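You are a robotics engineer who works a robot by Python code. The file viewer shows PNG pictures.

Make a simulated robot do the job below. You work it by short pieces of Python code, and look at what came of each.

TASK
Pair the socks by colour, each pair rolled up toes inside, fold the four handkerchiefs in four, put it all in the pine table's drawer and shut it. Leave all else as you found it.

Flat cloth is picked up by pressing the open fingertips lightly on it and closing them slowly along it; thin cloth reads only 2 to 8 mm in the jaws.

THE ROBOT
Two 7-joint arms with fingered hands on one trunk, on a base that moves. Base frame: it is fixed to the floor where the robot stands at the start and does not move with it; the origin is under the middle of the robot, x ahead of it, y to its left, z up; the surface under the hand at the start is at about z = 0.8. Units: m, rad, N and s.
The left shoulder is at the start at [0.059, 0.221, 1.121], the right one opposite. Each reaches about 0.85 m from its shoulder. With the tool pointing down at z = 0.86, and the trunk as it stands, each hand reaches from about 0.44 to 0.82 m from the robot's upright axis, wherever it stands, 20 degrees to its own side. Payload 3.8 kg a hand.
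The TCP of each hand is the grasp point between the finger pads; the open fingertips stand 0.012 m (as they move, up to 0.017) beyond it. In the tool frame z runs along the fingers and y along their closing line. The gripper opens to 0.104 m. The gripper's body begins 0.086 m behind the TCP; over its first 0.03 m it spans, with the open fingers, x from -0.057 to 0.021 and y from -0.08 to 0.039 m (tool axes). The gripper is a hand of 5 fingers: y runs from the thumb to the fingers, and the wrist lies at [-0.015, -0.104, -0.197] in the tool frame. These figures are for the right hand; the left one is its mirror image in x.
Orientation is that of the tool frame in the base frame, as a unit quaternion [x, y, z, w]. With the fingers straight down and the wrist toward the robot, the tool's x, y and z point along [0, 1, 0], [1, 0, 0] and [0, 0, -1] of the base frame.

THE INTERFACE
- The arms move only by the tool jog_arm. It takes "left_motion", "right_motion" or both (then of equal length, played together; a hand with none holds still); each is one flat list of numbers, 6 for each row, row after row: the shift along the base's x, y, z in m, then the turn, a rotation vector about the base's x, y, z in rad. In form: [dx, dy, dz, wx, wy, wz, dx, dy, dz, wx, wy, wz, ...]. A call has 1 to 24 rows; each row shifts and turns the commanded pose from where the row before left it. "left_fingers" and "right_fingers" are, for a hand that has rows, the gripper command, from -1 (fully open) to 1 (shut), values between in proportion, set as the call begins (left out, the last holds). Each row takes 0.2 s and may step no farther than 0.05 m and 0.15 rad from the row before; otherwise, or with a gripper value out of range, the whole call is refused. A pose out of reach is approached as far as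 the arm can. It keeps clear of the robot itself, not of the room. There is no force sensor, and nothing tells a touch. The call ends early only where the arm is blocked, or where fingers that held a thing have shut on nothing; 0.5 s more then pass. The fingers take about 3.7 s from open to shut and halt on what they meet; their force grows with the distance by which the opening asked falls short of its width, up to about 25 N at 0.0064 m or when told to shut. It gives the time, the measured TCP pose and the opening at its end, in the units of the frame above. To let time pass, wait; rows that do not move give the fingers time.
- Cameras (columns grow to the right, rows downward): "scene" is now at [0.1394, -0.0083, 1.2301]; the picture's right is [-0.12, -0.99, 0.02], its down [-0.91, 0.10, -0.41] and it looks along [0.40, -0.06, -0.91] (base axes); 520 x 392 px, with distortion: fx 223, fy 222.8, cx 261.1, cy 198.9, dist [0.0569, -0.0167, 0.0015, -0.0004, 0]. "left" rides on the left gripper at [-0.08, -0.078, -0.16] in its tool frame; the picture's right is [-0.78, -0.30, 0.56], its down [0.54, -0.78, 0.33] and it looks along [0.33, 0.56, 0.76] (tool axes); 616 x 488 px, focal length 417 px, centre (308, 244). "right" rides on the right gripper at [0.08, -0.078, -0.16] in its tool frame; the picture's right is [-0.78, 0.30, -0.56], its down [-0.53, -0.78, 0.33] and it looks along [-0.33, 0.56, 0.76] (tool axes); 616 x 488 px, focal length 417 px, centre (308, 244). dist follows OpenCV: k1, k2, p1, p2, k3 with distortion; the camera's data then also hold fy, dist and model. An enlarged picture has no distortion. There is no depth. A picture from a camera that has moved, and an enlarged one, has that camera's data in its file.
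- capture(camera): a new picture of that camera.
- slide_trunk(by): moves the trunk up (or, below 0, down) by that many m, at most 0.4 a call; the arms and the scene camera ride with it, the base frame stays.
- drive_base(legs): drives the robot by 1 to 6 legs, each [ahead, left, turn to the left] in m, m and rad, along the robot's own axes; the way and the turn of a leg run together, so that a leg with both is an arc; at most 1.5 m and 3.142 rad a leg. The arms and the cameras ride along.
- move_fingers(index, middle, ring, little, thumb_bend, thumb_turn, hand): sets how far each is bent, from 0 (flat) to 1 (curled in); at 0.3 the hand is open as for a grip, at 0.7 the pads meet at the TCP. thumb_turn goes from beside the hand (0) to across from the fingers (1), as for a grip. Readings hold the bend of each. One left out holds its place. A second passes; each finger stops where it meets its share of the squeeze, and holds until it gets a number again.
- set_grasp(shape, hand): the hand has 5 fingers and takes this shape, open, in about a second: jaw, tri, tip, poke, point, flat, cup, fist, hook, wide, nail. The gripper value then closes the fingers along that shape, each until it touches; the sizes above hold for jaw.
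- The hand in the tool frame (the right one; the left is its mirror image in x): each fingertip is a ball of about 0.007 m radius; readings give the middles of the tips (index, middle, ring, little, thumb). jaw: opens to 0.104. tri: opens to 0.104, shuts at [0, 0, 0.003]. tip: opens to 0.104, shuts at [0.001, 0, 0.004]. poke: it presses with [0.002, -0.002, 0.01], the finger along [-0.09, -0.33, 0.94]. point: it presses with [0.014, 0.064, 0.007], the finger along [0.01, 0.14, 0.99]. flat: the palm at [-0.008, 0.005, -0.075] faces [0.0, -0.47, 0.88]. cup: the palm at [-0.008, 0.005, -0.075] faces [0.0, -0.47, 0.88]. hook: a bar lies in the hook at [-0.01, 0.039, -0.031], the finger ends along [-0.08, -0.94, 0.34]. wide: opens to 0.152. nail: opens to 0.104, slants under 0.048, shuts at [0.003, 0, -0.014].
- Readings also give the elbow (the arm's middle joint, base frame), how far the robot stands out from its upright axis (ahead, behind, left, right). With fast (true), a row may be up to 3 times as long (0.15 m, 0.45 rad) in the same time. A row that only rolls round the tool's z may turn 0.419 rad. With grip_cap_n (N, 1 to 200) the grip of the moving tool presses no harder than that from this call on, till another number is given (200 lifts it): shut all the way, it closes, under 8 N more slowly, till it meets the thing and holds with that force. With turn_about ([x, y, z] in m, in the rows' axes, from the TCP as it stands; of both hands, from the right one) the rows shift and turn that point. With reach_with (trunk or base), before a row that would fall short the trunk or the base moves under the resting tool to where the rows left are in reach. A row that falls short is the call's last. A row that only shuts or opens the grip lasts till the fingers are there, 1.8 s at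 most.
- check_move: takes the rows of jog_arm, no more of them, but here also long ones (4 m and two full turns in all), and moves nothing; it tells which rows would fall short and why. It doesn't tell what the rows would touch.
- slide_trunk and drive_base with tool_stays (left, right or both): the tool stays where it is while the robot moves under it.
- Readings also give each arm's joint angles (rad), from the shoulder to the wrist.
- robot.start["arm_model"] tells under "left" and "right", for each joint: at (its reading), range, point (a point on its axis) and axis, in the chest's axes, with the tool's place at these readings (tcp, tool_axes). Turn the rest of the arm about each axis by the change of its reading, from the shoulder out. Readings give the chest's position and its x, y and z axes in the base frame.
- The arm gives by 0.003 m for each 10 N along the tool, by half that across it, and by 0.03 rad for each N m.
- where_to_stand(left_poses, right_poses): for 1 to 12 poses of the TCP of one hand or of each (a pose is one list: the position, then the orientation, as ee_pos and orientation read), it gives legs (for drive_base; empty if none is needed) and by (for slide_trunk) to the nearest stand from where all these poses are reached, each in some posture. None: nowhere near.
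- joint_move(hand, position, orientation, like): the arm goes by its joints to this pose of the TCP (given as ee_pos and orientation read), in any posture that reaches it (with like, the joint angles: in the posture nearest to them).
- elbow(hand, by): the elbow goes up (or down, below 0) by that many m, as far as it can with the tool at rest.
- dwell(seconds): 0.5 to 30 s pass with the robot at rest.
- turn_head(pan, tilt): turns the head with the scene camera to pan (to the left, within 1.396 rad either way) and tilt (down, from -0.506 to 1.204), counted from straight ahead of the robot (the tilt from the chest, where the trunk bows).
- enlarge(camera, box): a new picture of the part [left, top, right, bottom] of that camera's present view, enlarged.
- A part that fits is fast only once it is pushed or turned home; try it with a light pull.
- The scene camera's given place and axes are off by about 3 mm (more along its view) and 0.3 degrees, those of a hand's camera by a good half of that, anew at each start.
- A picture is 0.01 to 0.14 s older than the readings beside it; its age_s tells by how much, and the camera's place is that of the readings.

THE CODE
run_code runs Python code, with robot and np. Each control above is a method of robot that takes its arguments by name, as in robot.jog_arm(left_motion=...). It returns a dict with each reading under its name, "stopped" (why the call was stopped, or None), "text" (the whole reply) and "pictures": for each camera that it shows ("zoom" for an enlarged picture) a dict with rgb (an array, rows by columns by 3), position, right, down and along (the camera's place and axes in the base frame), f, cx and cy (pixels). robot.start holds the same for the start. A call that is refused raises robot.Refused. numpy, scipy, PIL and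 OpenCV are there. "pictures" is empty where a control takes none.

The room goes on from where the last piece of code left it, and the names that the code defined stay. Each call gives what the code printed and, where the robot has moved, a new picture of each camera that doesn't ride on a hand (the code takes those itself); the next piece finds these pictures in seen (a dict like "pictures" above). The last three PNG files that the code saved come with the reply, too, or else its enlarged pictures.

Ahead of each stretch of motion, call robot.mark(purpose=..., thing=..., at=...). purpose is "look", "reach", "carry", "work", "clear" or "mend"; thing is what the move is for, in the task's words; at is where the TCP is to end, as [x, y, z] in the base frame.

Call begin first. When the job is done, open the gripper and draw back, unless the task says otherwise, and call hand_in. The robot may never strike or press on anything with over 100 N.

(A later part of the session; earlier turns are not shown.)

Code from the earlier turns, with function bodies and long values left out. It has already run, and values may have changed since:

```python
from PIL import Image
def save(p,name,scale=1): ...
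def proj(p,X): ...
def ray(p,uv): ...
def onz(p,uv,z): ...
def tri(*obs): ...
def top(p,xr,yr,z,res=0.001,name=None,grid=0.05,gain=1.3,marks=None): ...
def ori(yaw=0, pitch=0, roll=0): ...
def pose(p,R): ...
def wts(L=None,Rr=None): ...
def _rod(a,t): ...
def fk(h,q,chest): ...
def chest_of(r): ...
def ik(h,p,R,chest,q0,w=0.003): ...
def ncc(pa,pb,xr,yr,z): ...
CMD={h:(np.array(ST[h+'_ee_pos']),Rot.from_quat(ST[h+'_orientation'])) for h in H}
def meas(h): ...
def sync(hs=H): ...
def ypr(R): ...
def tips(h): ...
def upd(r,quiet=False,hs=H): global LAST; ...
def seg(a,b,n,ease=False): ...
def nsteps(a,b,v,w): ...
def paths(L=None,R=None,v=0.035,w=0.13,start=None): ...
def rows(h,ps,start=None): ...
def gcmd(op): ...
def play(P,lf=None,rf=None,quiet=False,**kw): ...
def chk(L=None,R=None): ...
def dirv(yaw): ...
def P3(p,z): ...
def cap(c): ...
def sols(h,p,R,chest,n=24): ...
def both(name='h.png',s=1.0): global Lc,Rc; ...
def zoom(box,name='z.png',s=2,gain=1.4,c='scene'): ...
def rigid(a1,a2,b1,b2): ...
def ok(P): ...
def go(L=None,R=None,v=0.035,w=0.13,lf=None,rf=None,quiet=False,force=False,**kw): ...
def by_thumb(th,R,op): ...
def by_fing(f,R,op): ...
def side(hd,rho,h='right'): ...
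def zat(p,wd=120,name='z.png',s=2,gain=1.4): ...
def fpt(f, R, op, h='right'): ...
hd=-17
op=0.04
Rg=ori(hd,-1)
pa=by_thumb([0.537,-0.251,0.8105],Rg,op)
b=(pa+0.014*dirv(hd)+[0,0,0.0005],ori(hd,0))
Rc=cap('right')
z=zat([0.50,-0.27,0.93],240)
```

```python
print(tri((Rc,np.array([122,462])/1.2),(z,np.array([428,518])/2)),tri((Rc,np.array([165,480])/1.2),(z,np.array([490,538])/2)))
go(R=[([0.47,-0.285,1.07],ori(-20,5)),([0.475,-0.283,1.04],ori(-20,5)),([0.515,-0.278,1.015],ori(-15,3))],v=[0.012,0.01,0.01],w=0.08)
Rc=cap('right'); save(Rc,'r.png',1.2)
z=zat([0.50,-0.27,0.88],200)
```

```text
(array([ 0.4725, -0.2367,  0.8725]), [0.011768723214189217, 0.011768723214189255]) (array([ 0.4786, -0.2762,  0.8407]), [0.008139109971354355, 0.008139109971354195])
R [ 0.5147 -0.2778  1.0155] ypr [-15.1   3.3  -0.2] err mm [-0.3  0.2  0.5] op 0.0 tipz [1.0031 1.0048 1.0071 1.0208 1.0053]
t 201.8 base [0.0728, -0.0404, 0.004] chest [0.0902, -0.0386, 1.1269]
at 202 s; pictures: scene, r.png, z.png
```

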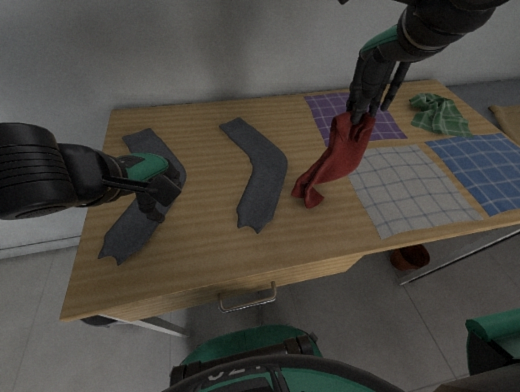

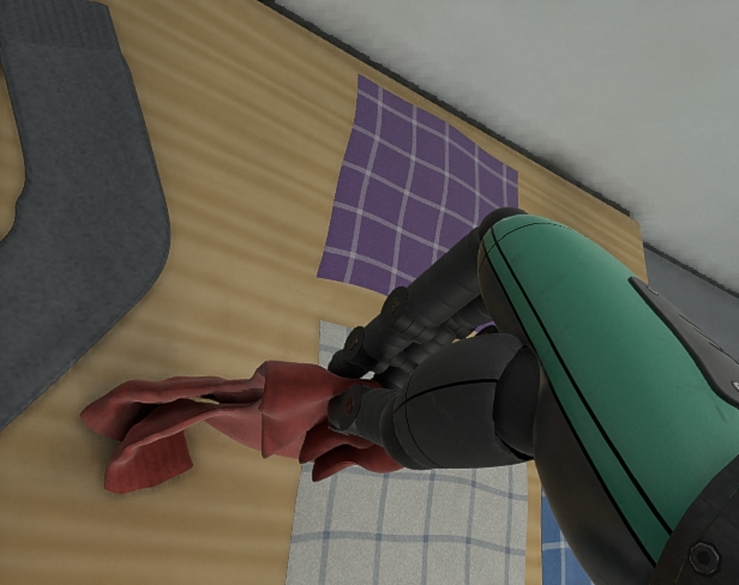

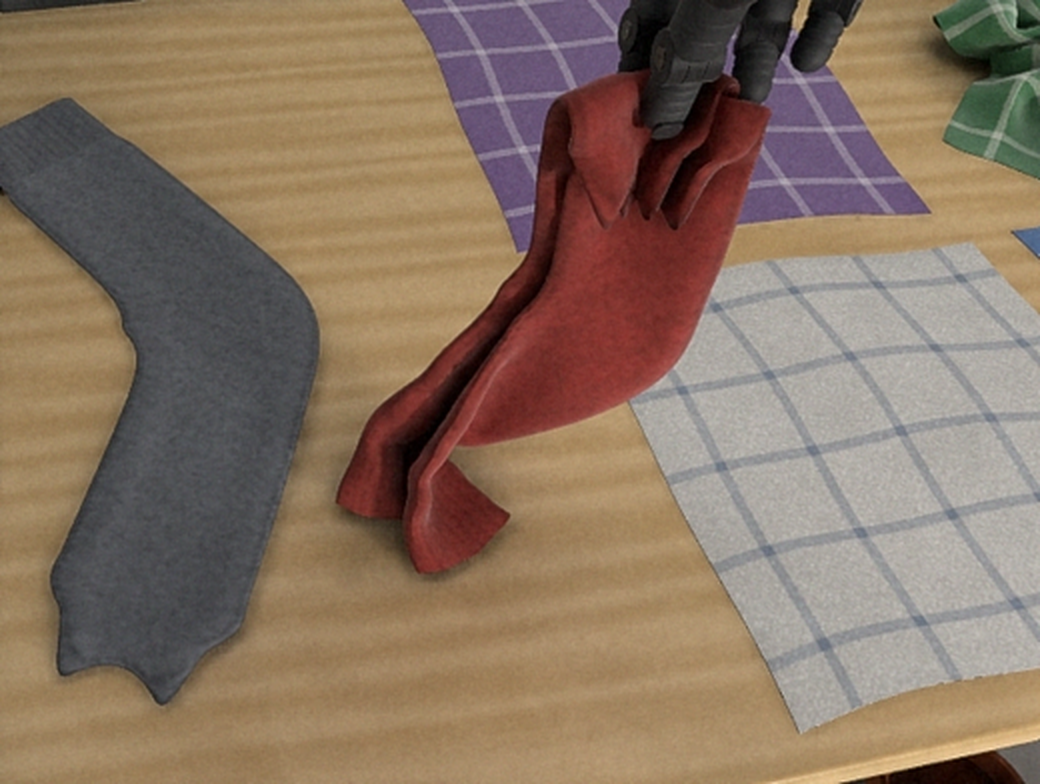

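```python
go(R=[([0.58,-0.28,0.99],ori(-8,0)),([0.65,-0.277,0.945],ori(3,0)),([0.695,-0.268,0.905],ori(12,0))],v=0.014)
Rc=cap('right'); save(Rc,'r.png',1.2)
z=zat([0.58,-0.27,0.84],170)
```

```text
R [ 0.6945 -0.2672  0.9049] ypr [12.2  0.4 -0.3] err mm [-0.5  0.8 -0.1] op 0.0 tipz [0.8928 0.8944 0.8965 0.9104 0.8925]
t 206.4 base [0.0728, -0.0404, 0.004] chest [0.0901, -0.0385, 1.1273]
at 207 s; pictures: scene, r.png, z.png
```

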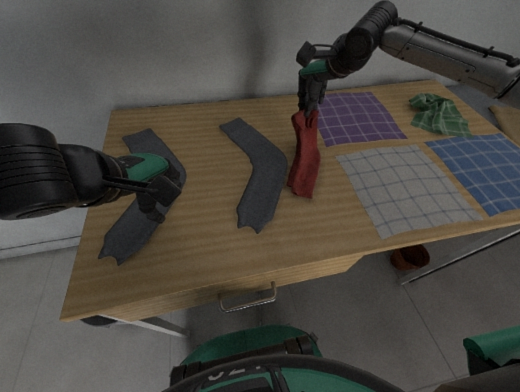

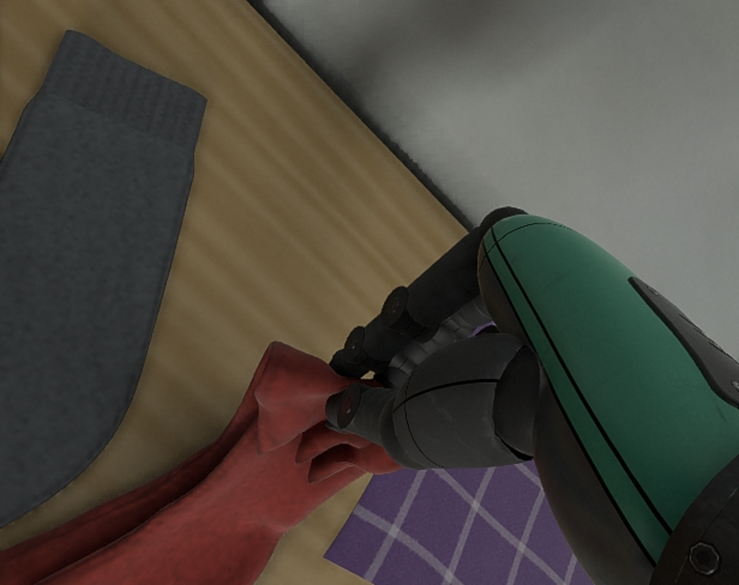

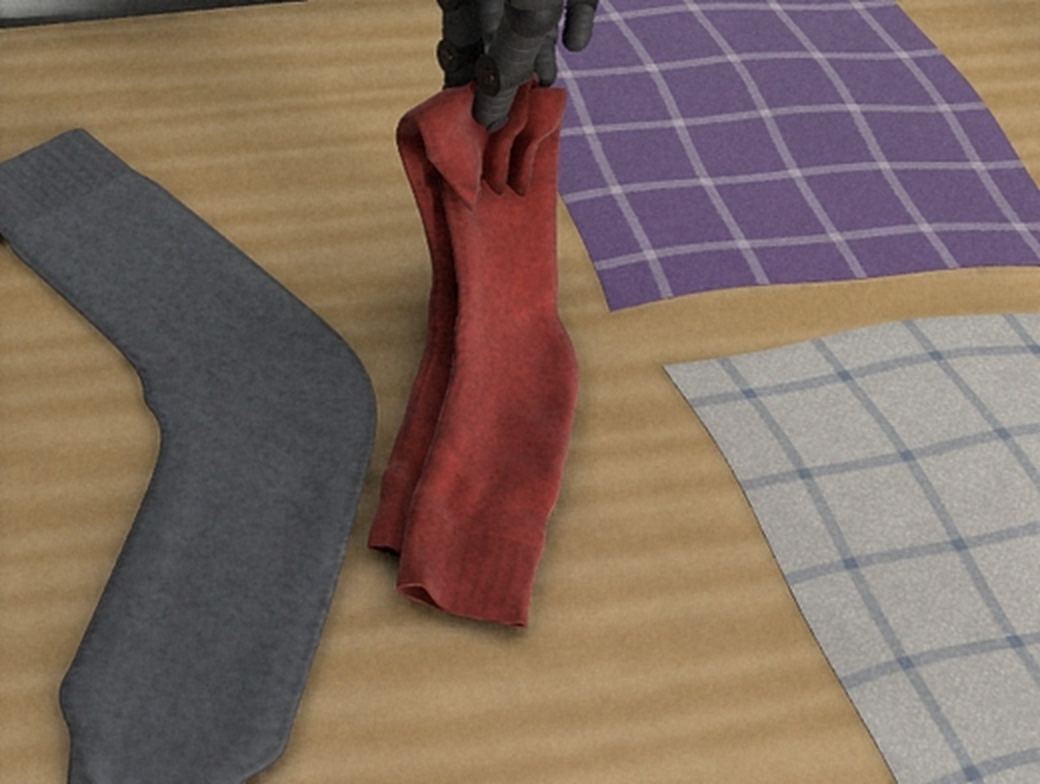

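```python
zp=top(z,(0.46,0.72),(-0.34,-0.19),0.808,res=0.0004,gain=1.8,grid=0.02,name='t0.png')
robot.mark(purpose='work',thing='red socks, roll',at=[0.615,-0.272,0.828])
go(R=[([0.678,-0.273,0.875],ori(3,-20)),([0.652,-0.276,0.855],ori(-8,-36))],v=0.01,w=0.1)
zr=zoom([120,200,440,454],'a.png',1.4,1.6,'right')
z=zat([0.62,-0.27,0.83],120)
```

```text
R [ 0.6513 -0.2757  0.8554] ypr [ -8.2 -36.   -0.1] err mm [-0.7  0.3  0.4] op 0.0 tipz [0.8481 0.8479 0.8473 0.8595 0.8395]
t 208.9 base [0.0727, -0.0404, 0.004] chest [0.0898, -0.0386, 1.1273]
at 209 s; pictures: scene, t0.png, a.png, z.png
```

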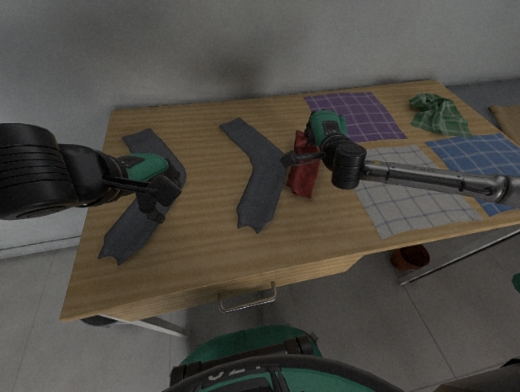

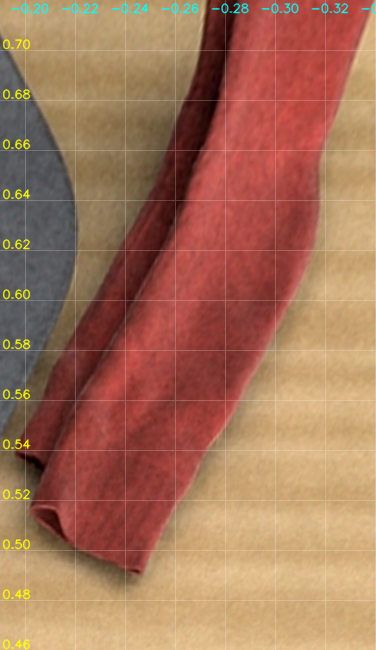

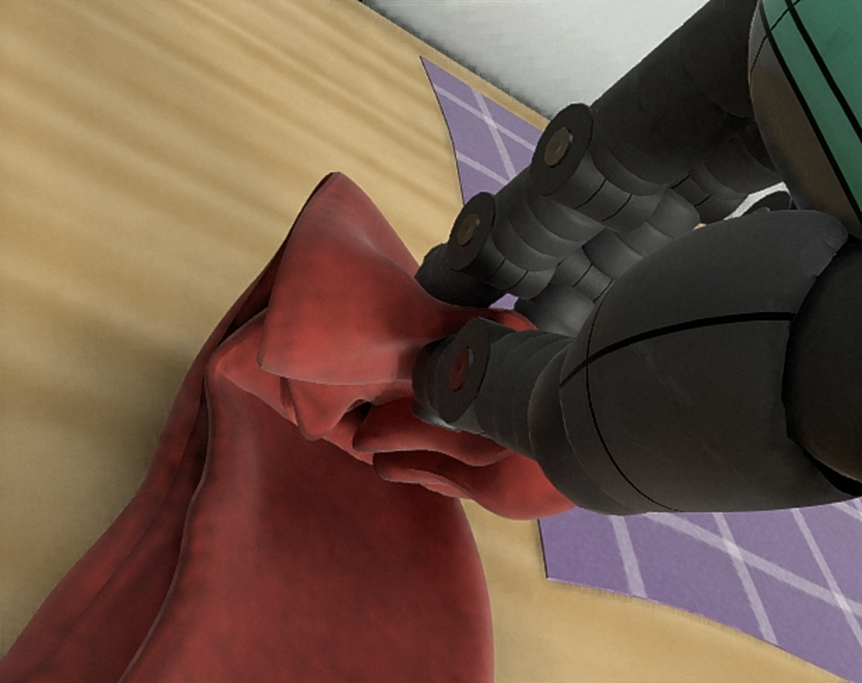

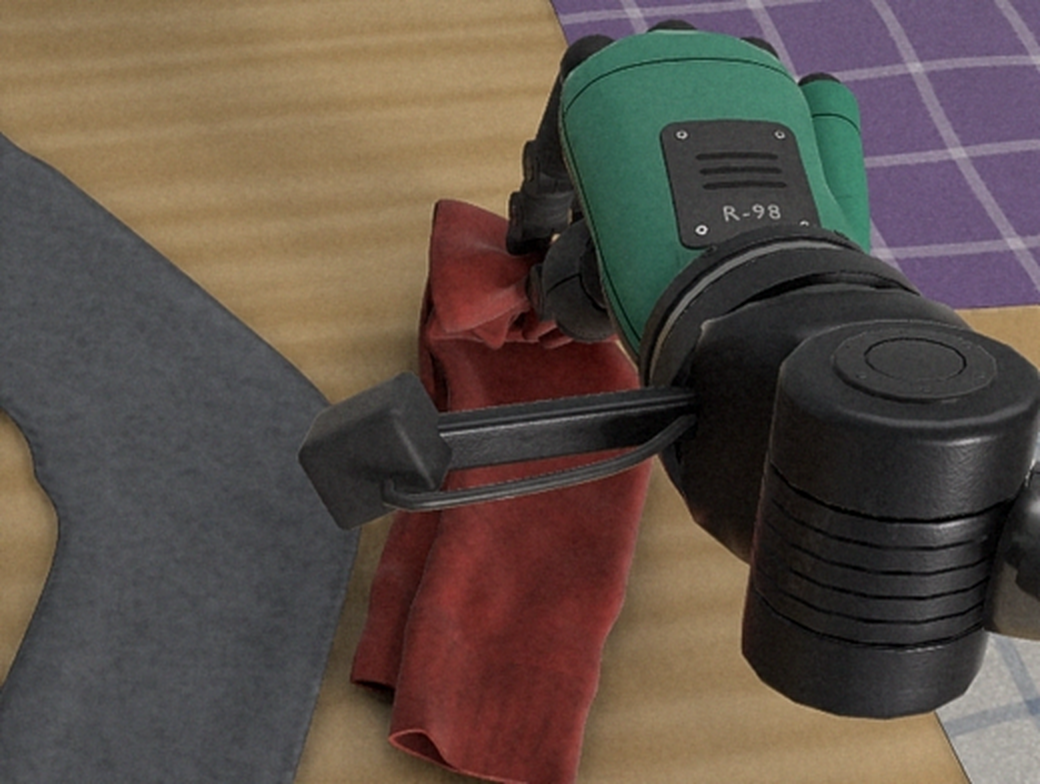

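```python
for n,a,b in [('upL',(262,368),(440,330)),('loL',(312,440),(497,346)),('upR',(355,448),(545,343)),('ridgeL',(335,175),(440,202)),('creaseL',(207,370),(425,340))]:
    print(n,tri((zr,np.array(a)/1.4),(z,np.array(b)/2)))
print(tips('right'))
```

```text
upL (array([ 0.6676, -0.2579,  0.8157]), [0.001152515739599102, 0.001152515739599007])
loL (array([ 0.685 , -0.2878,  0.7896]), [0.001392400807828324, 0.001392400807828227])
upR (array([ 0.701 , -0.3113,  0.7759]), [0.004127874165106157, 0.004127874165105941])
ridgeL (array([ 0.6944, -0.2585,  0.8446]), [0.00323326954559323, 0.0032332695455931774])
creaseL (array([ 0.6843, -0.2591,  0.7966]), [0.0027815397887679047, 0.002781539788768059])
[[ 0.6603 -0.2698  0.8551]
 [ 0.655  -0.2868  0.8549]
 [ 0.6482 -0.3042  0.8543]
 [ 0.6395 -0.3174  0.8665]
 [ 0.6464 -0.2745  0.8465]]
at 209 s; pictures: none, as the robot has not moved
```

```python
go(R=[([0.642,-0.276,0.84],ori(-14,-40)),([0.626,-0.274,0.828],ori(-20,-42))],v=0.007,w=0.08)
print(tips('right'))
zr=zoom([120,200,440,454],'a.png',1.4,1.6,'right')
z=zat([0.62,-0.27,0.83],120)
```

```text
R [ 0.6259 -0.2733  0.8287] ypr [-19.8 -41.7  -0.1] err mm [-0.1  0.7  0.7] op 0.0 tipz [0.8222 0.8217 0.8207 0.8321 0.8127]
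t 215.1 base [0.0728, -0.0404, 0.004] chest [0.09, -0.0385, 1.127]
[[ 0.6359 -0.2694  0.8292]
 [ 0.6273 -0.285   0.8287]
 [ 0.6171 -0.3007  0.8277]
 [ 0.6048 -0.3114  0.8391]
 [ 0.6223 -0.2722  0.8197]]
at 215 s; pictures: scene, a.png, z.png
```

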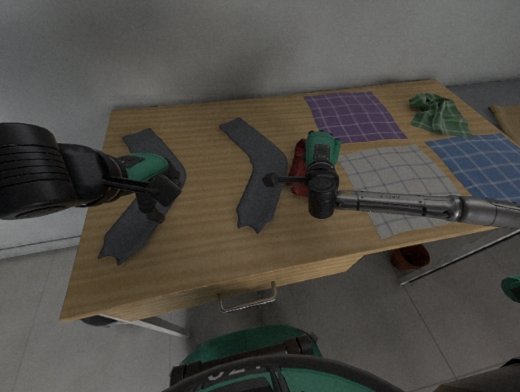

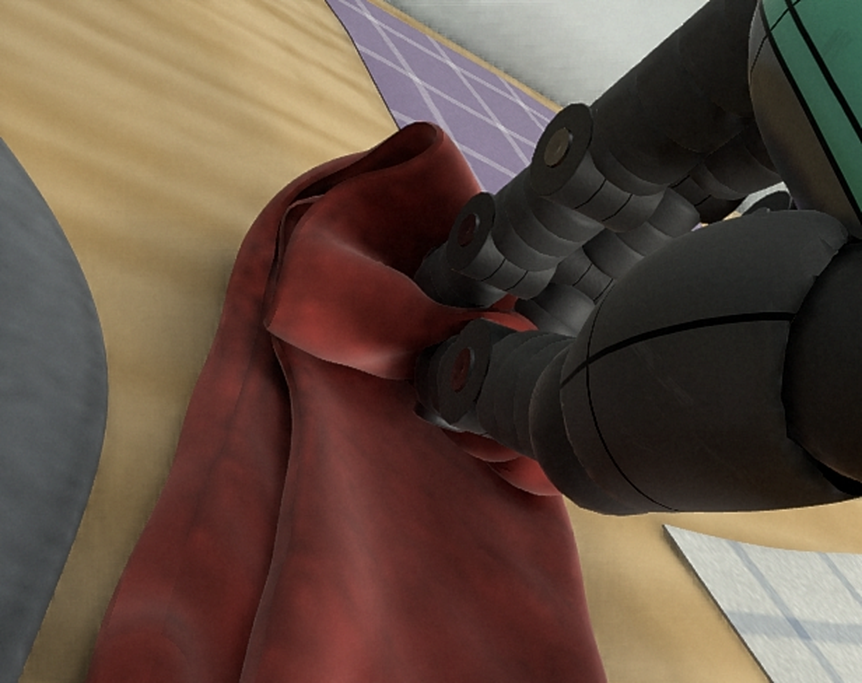

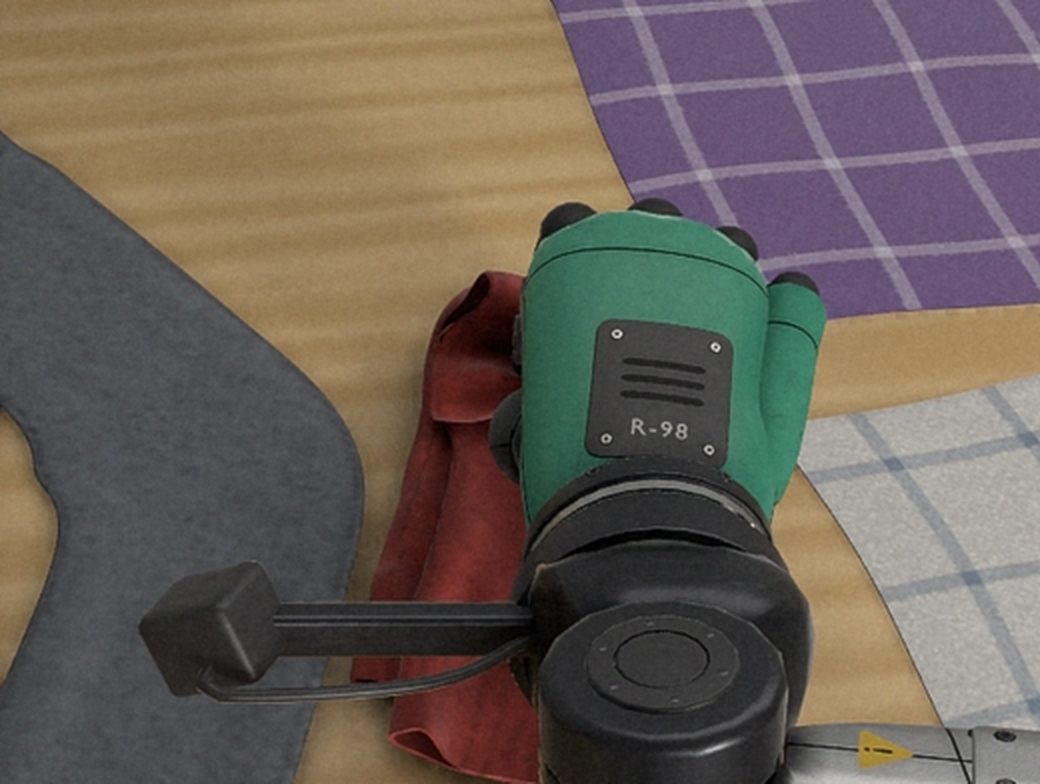

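```python
robot.mark(purpose='clear',thing='red socks',at=[0.64,-0.28,0.89])
fp=tips('right')[:2].mean(0); print(fp)
hd=-20
ps=[]
for i,(pt,op,dz) in enumerate([(-40,0.001,0),(-34,0.005,0),(-27,0.011,-0.001),(-20,0.017,-0.002),(-14,0.023,-0.003),(-9,0.029,-0.004),(-5,0.035,-0.005),(-2,0.04,-0.006)]):
    R_=ori(hd,pt); ps.append((fpt(fp+[0,0,dz],R_,op),R_))
play({'right':ps},rf=gcmd(0.04))
print(tips('right'))
zr=zoom([120,170,440,424],'b.png',1.3,1.6,'right')
go(R=[(CMD['right'][0]+[0,0,0.035],ori(hd,5)),([0.655,-0.283,0.895],ori(hd,15))],v=[0.008,0.02],rf=gcmd(0.055))
Rc=cap('right'); zr=zoom([120,200,440,454],'a.png',1.4,1.6,'right')
z=zat([0.61,-0.27,0.83],110)
```

```text
[ 0.6316 -0.2772  0.829 ]
R [ 0.6069 -0.2652  0.8273] ypr [-19.9  -2.   -0.3] err mm [-0.1  0.3  1.3] op 0.0394 tipz [0.8173 0.8174 0.8218 0.8341 0.8164]
t 217.1 base [0.0727, -0.0404, 0.004] chest [0.09, -0.0385, 1.1269]
[[ 0.6345 -0.2689  0.8243]
 [ 0.6286 -0.2844  0.8244]
 [ 0.6228 -0.3008  0.8288]
 [ 0.6206 -0.3149  0.8411]
 [ 0.5805 -0.255   0.8234]]
R [ 0.6549 -0.2818  0.8954] ypr [-19.8  15.2  -0.3] err mm [-0.1  1.2  0.4] op 0.0551 tipz [0.8754 0.8753 0.8789 0.8901 0.895 ]
t 219.4 base [0.0728, -0.0404, 0.004] chest [0.0903, -0.0385, 1.1265]
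at 219 s; pictures: scene, b.png, a.png, z.png
```

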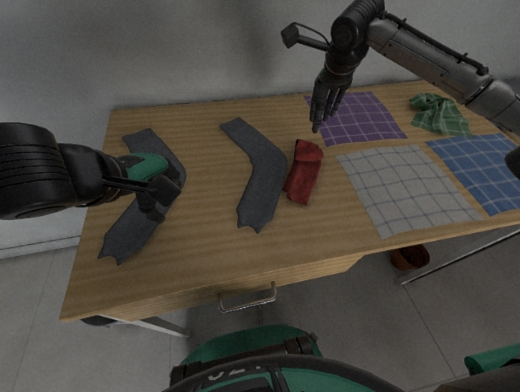

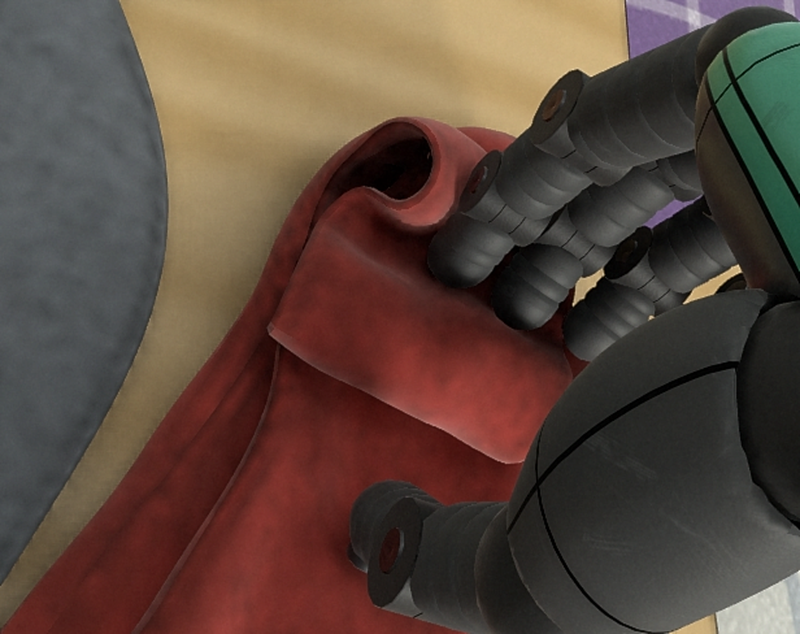

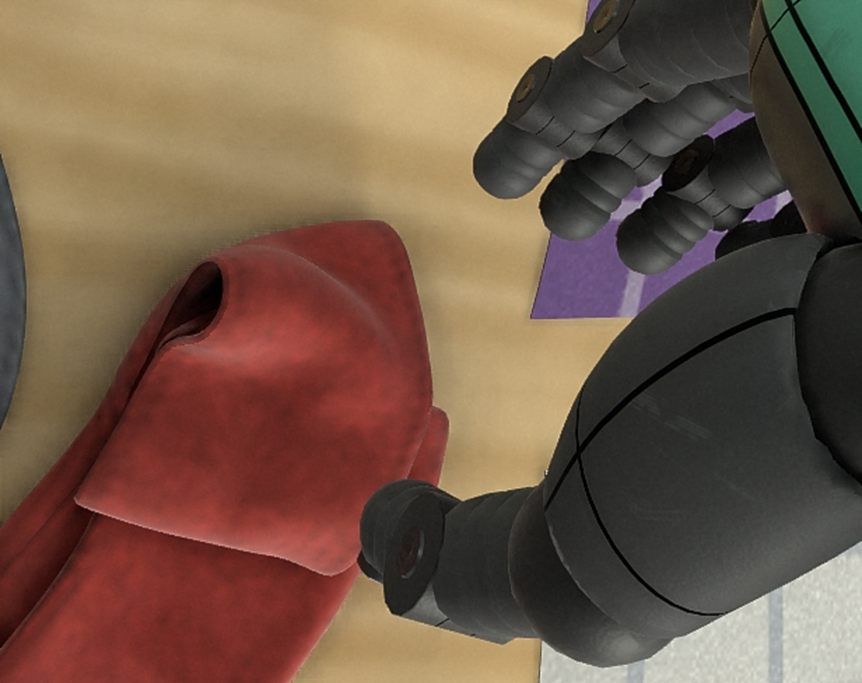

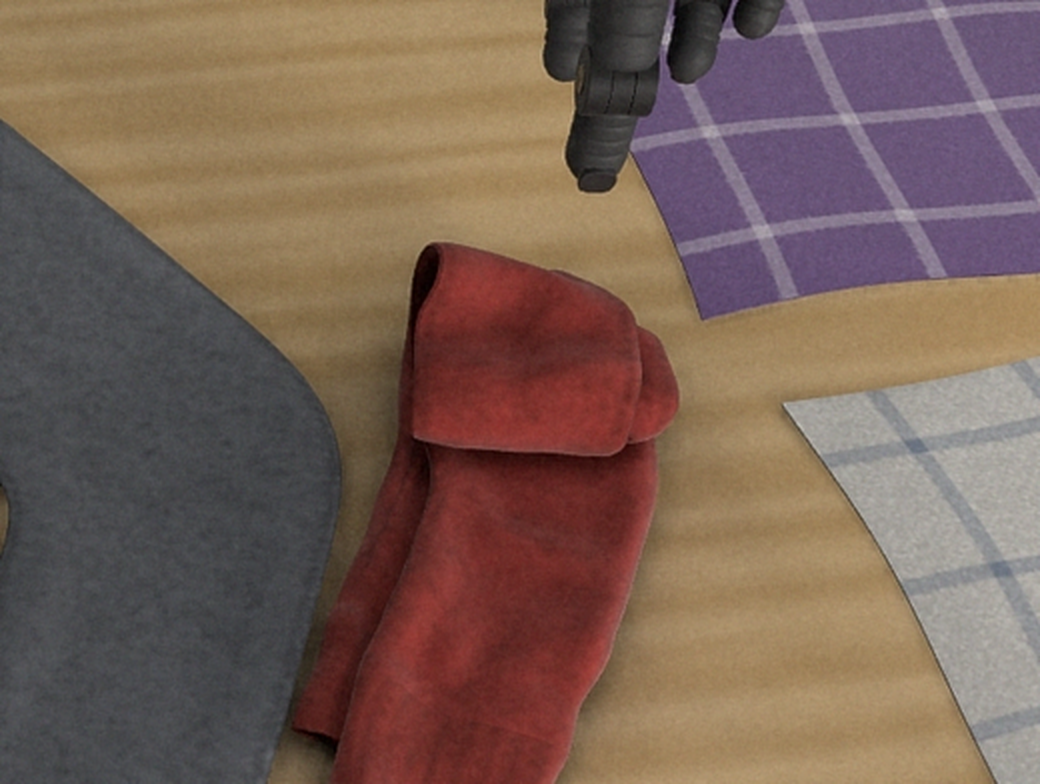

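```python
zp=top(Rc,(0.48,0.72),(-0.35,-0.18),0.818,res=0.0004,gain=1.8,grid=0.02);zq=top(z,(0.48,0.72),(-0.35,-0.18),0.818,res=0.0004,gain=1.8,grid=0.02)
Image.fromarray(np.hstack([zp,zq])).save('t0.png')
for n,a,b in [('nearL',(77,497),(415,436)),('nearR',(333,573),(615,456)),('topL',(215,258),(432,244)),('farR',(385,222),(560,271))]:
    print(n,tri((zr,np.array(a)/1.4),(z,np.array(b)/2)))
```

```text
nearL (array([ 0.6092, -0.2361,  0.8198]), [0.002273011111351963, 0.0022730111113519053])
nearR (array([ 0.5966, -0.2935,  0.8153]), [0.00019617197627809434, 0.00019617197627779767])
topL (array([ 0.6601, -0.2506,  0.8421]), [0.003814349114672484, 0.0038143491146724858])
farR (array([ 0.6769, -0.2996,  0.8096]), [0.0057246199240698304, 0.005724619924069939])
at 219 s; pictures: t0.png
```

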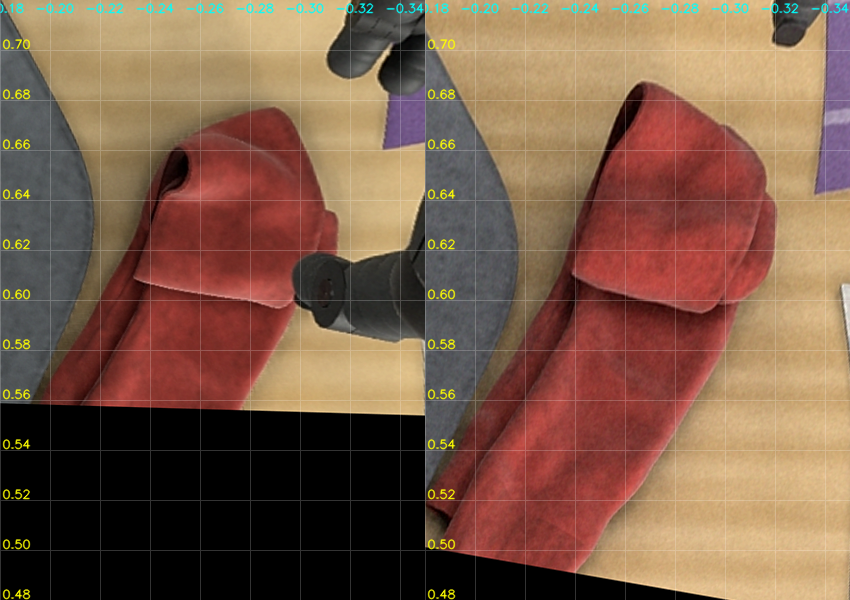

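```python
hd=-20; Rg=ori(hd,25); op=0.052
f0=np.array([0.692,-0.287,0.8135])
robot.mark(purpose='reach',thing='red socks, roll',at=fpt(f0,Rg,op).tolist())
go(R=[(fpt(f0+[0.004,0,0.035],Rg,op),Rg),(fpt(f0,Rg,op),Rg)],v=[0.02,0.009],rf=gcmd(op))
print(tips('right'))
zr=zoom([120,170,440,424],'b.png',1.2,1.6,'right')
fe=f0-0.028*dirv(hd)+[0,0,0.001]
b=(fpt(fe,Rg,0.0),Rg)
play({'right':seg(CMD['right'],b,9)+[b]*3},rf=1)
print(tips('right'))
zr=zoom([120,170,440,424],'a.png',1.3,1.6,'right')
z=zat([0.61,-0.27,0.83],110)
```

```text
R [ 0.6661 -0.2739  0.8309] ypr [-19.9  25.2  -0.2] err mm [-0.2  1.1 -0.2] op 0.0516 tipz [0.806  0.8064 0.8098 0.8198 0.836 ]
t 221.0 base [0.0727, -0.0404, 0.004] chest [0.0902, -0.0385, 1.1266]
[[ 0.6945 -0.2778  0.813 ]
 [ 0.6884 -0.2939  0.8134]
 [ 0.6851 -0.3112  0.8168]
 [ 0.6868 -0.3267  0.8268]
 [ 0.6359 -0.2637  0.843 ]]
R [ 0.6614 -0.2731  0.8221] ypr [-19.8  25.3  -0.2] err mm [-0.8  0.4  1. ] op 0.0 tipz [0.8098 0.8102 0.8153 0.8252 0.8156]
t 223.6 base [0.0727, -0.0404, 0.004] chest [0.0899, -0.0384, 1.1266]
[[ 0.6658 -0.2677  0.8168]
 [ 0.6586 -0.2855  0.8172]
 [ 0.6518 -0.299   0.8223]
 [ 0.6536 -0.3161  0.8322]
 [ 0.6515 -0.2686  0.8226]]
at 224 s; pictures: scene, b.png, a.png, z.png
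```

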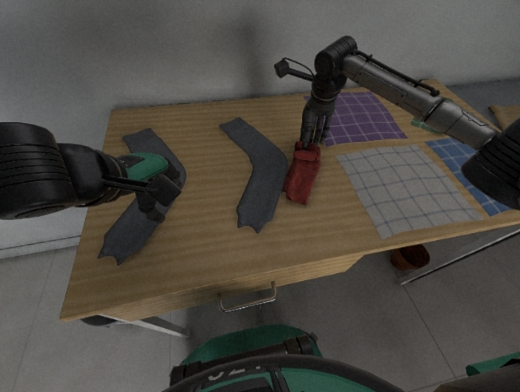

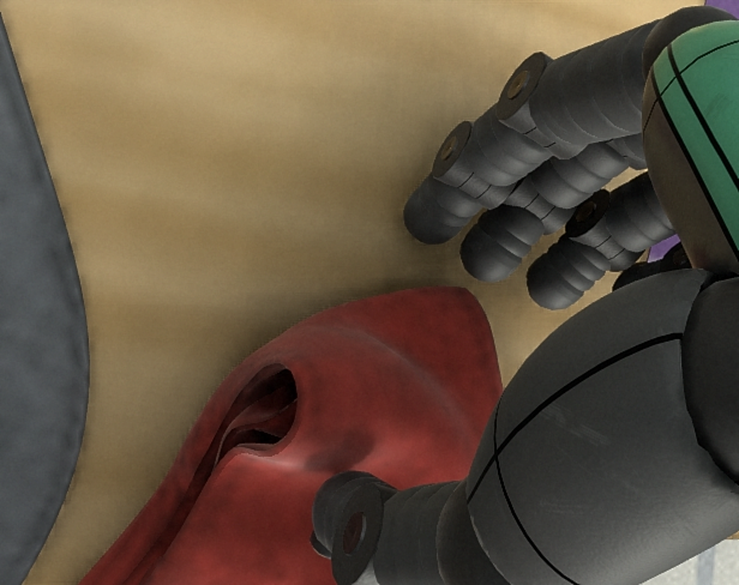

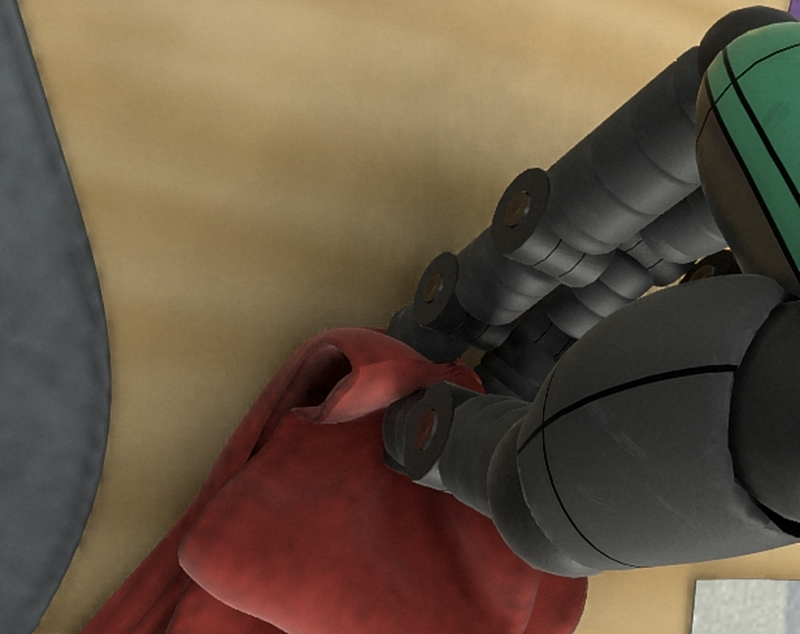

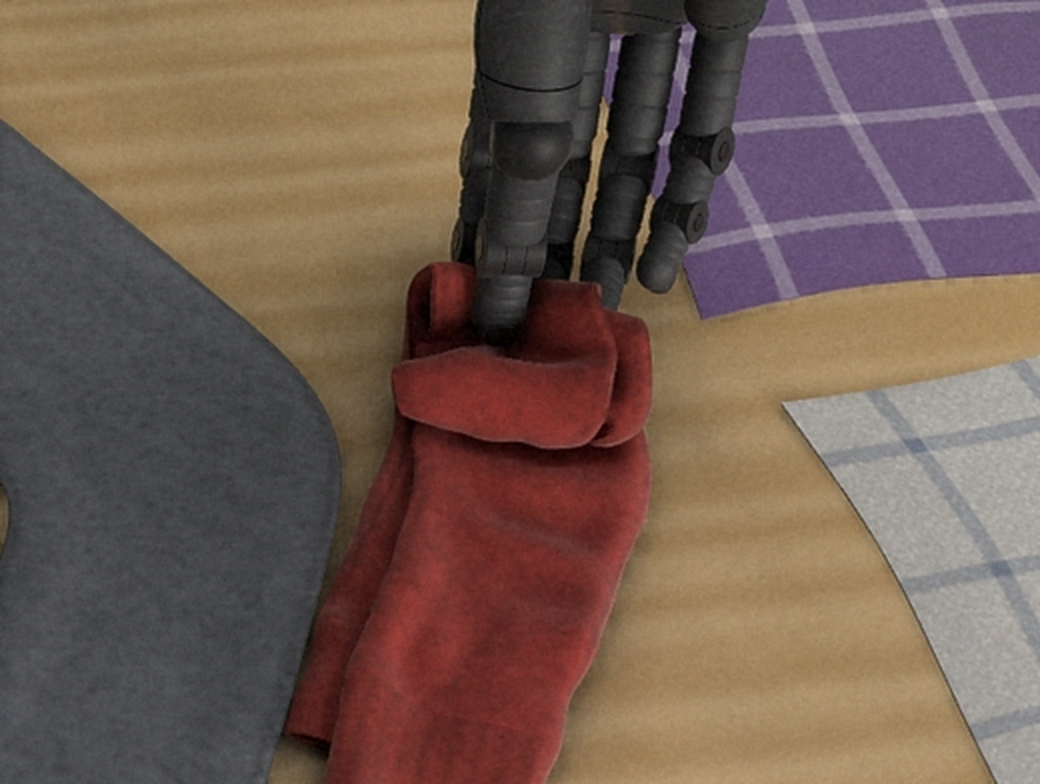

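```python
robot.mark(purpose='work',thing='red socks, roll',at=[0.57,-0.243,0.832])
go(R=[([0.655,-0.272,0.84],ori(hd,3)),([0.635,-0.266,0.856],ori(hd,-22)),([0.61,-0.258,0.857],ori(hd-3,-38))],v=0.008,w=0.1)
zr=zoom([120,200,440,454],'a.png',1.4,1.6,'right')
z=zat([0.58,-0.26,0.83],110)
```

```text
R [ 0.6095 -0.2563  0.8575] ypr [-23.  -37.6  -0.3] err mm [-0.5  1.7  0.5] op 0.0 tipz [0.8499 0.8497 0.8504 0.8616 0.8433]
t 226.6 base [0.0728, -0.0404, 0.004] chest [0.0903, -0.0385, 1.1267]
at 227 s; pictures: scene, a.png, z.png
```

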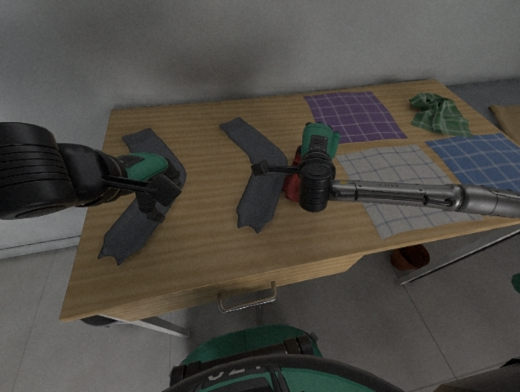

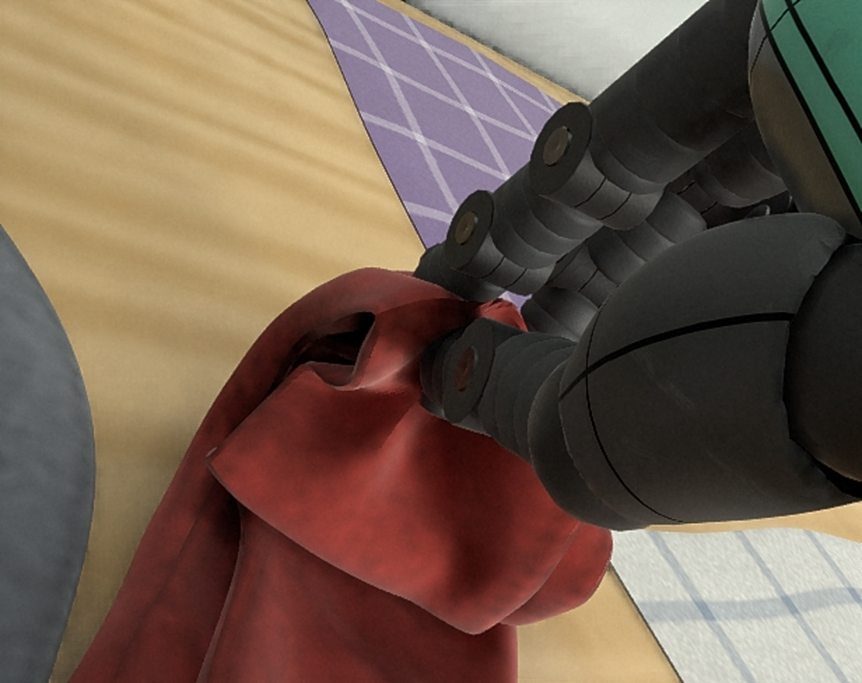

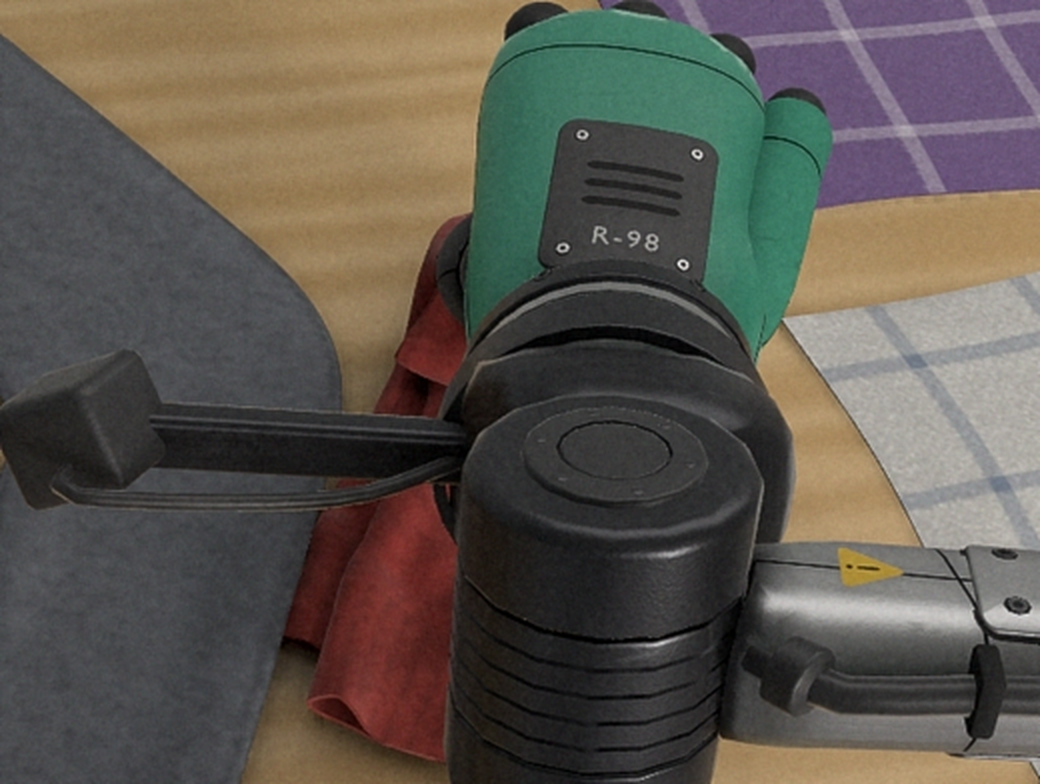

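```python
for zz in (0.812,0.82,0.83):
    print(zz,onz(zr,np.array([210,457])/1.4,zz),onz(zr,np.array([480,632])/1.4,zz),onz(zr,np.array([370,268])/1.4,zz))
print(tri((zr,np.array([210,457])/1.4),(z,np.array([396,356])/2)))
print(tips('right'))
```

```text
0.812 [ 0.6148 -0.2316  0.812 ] [ 0.5836 -0.2812  0.812 ] [ 0.6851 -0.2974  0.812 ]
0.82 [ 0.607  -0.2244  0.82  ] [ 0.5779 -0.2708  0.82  ] [ 0.6729 -0.2859  0.82  ]
0.83 [ 0.5974 -0.2154  0.83  ] [ 0.5708 -0.2578  0.83  ] [ 0.6576 -0.2716  0.83  ]
(array([ 0.6237, -0.2399,  0.803 ]), [0.0002076851364362649, 0.00020768513643618894])
[[ 0.6198 -0.2528  0.8569]
 [ 0.6092 -0.2704  0.8567]
 [ 0.5984 -0.2816  0.8574]
 [ 0.5874 -0.2937  0.8686]
 [ 0.6057 -0.2546  0.8503]]
at 227 s; pictures: none, as the robot has not moved
```

```python
hd=-25
go(R=[([0.587,-0.25,0.852],ori(hd,-42)),([0.566,-0.241,0.834],ori(hd,-43))],v=0.007,w=0.1)
zr=zoom([120,170,440,424],'b.png',1.2,1.6,'right')
def slip_out(hd,p0,h='right',dzs=-0.004,drag=0.0):
    fp=tips(h)[:2].mean(0); ps=[]
    for i,(s,op) in enumerate([(0.05,0.001),(0.2,0.005),(0.38,0.011),(0.55,0.017),(0.7,0.023),(0.82,0.029),(0.92,0.035),(1,0.04)]):
        R_=ori(hd,p0+(-6-p0)*s); ps.append((fpt(fp+[0,0,dzs*i/7]-drag*dirv(hd)*max(0,(i-3)/4),R_,op,h),R_))
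    return play({h:ps},**{h[0]+'f':gcmd(0.04)})
slip_out(hd,-43,dzs=-0.002)
print(tips('right'))
zr=zoom([120,150,440,404],'a.png',1.4,1.6,'right')
z=zat([0.56,-0.25,0.83],110)
```

```text
R [ 0.5658 -0.2404  0.8344] ypr [-25.2 -42.9  -0.1] err mm [-0.2  0.6  0.4] op 0.0 tipz [0.8275 0.827  0.8272 0.8378 0.8198]
t 228.7 base [0.0727, -0.0404, 0.004] chest [0.0901, -0.0385, 1.1267]
R [ 0.547  -0.2312  0.8339] ypr [-24.8  -5.9  -0.4] err mm [-0.5  1.1  0.5] op 0.0409 tipz [0.826  0.825  0.8303 0.8428 0.8207]
t 230.7 base [0.0728, -0.0404, 0.004] chest [0.0902, -0.0384, 1.1263]
[[ 0.5741 -0.2372  0.833 ]
 [ 0.5676 -0.2527  0.832 ]
 [ 0.5602 -0.2678  0.8373]
 [ 0.5555 -0.2808  0.8498]
 [ 0.5217 -0.2198  0.8277]]
at 231 s; pictures: scene, b.png, a.png, z.png
```

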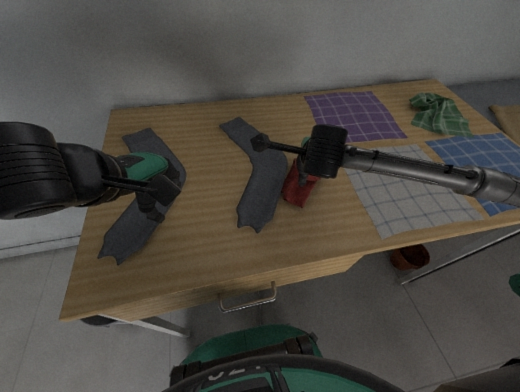

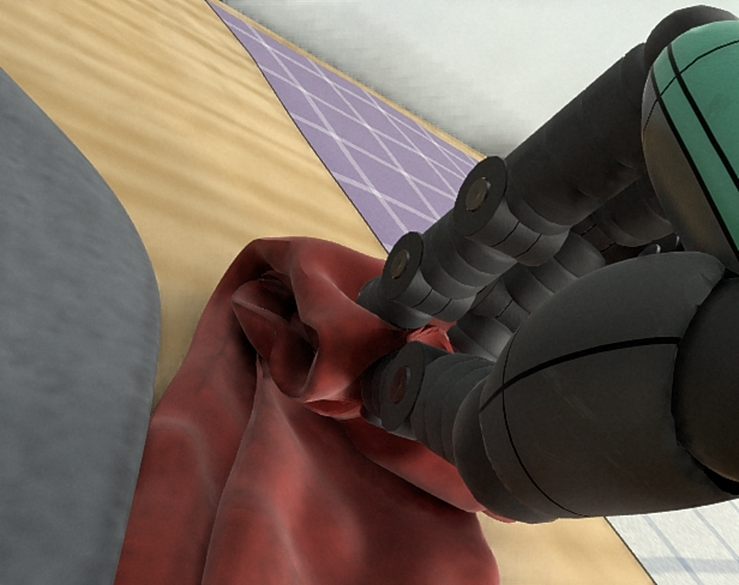

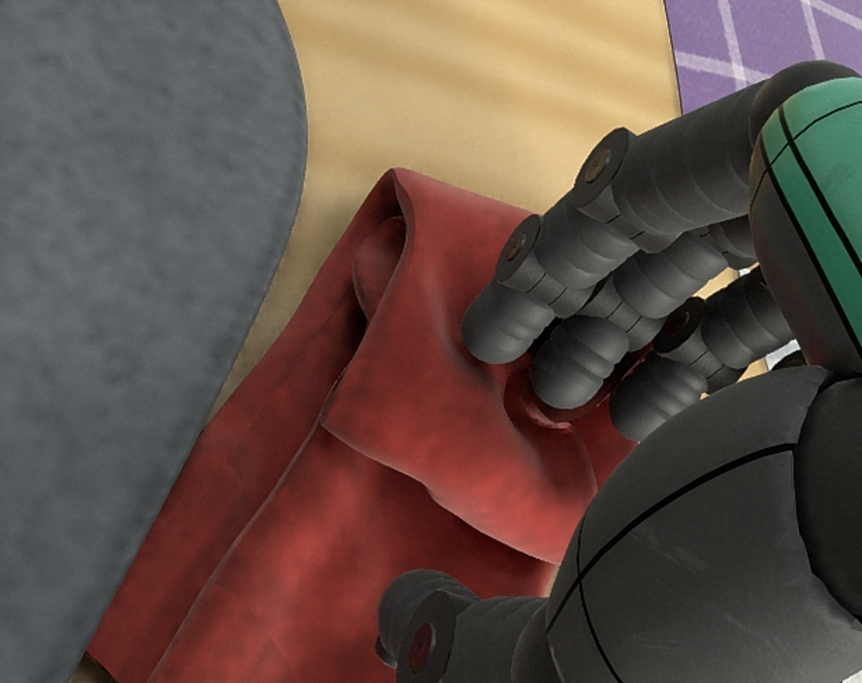

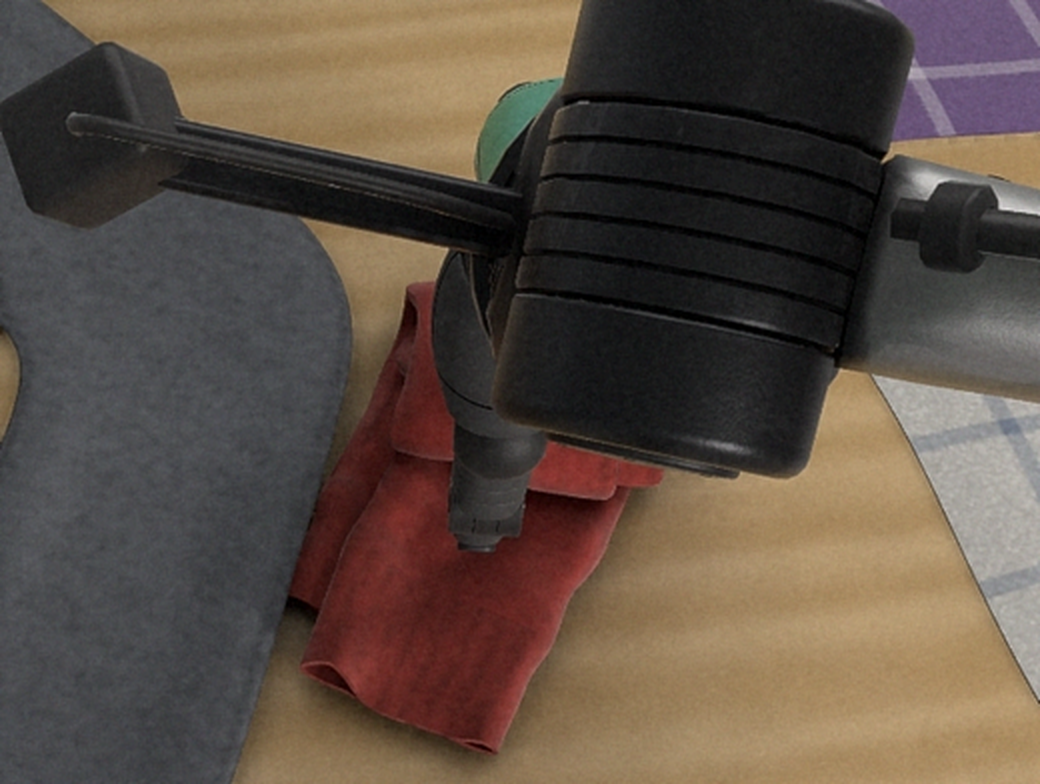

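```python
robot.mark(purpose='reach',thing='red socks, roll',at=[0.60,-0.26,0.89])
go(R=[(CMD['right'][0]+[0,0,0.03],ori(hd,3)),([0.60,-0.258,0.895],ori(hd,18))],v=[0.008,0.02],rf=gcmd(0.06))
Rc=cap('right'); zr=zoom([100,220,440,488],'a.png',1.4,1.6,'right')
z=zat([0.56,-0.25,0.83],110)
zp=top(Rc,(0.46,0.68),(-0.33,-0.17),0.82,res=0.0004,gain=1.8,grid=0.02);zq=top(z,(0.46,0.68),(-0.33,-0.17),0.82,res=0.0004,gain=1.8,grid=0.02)
Image.fromarray(np.hstack([zp,zq])).save('t0.png')
```

```text
R [ 0.5995 -0.2569  0.895 ] ypr [-24.7  18.6  -0.4] err mm [-0.5  1.1  0. ] op 0.0589 tipz [0.8731 0.8731 0.8764 0.8869 0.8971]
t 232.6 base [0.0728, -0.0404, 0.004] chest [0.0905, -0.0384, 1.1267]
at 233 s; pictures: scene, a.png, z.png, t0.png
```

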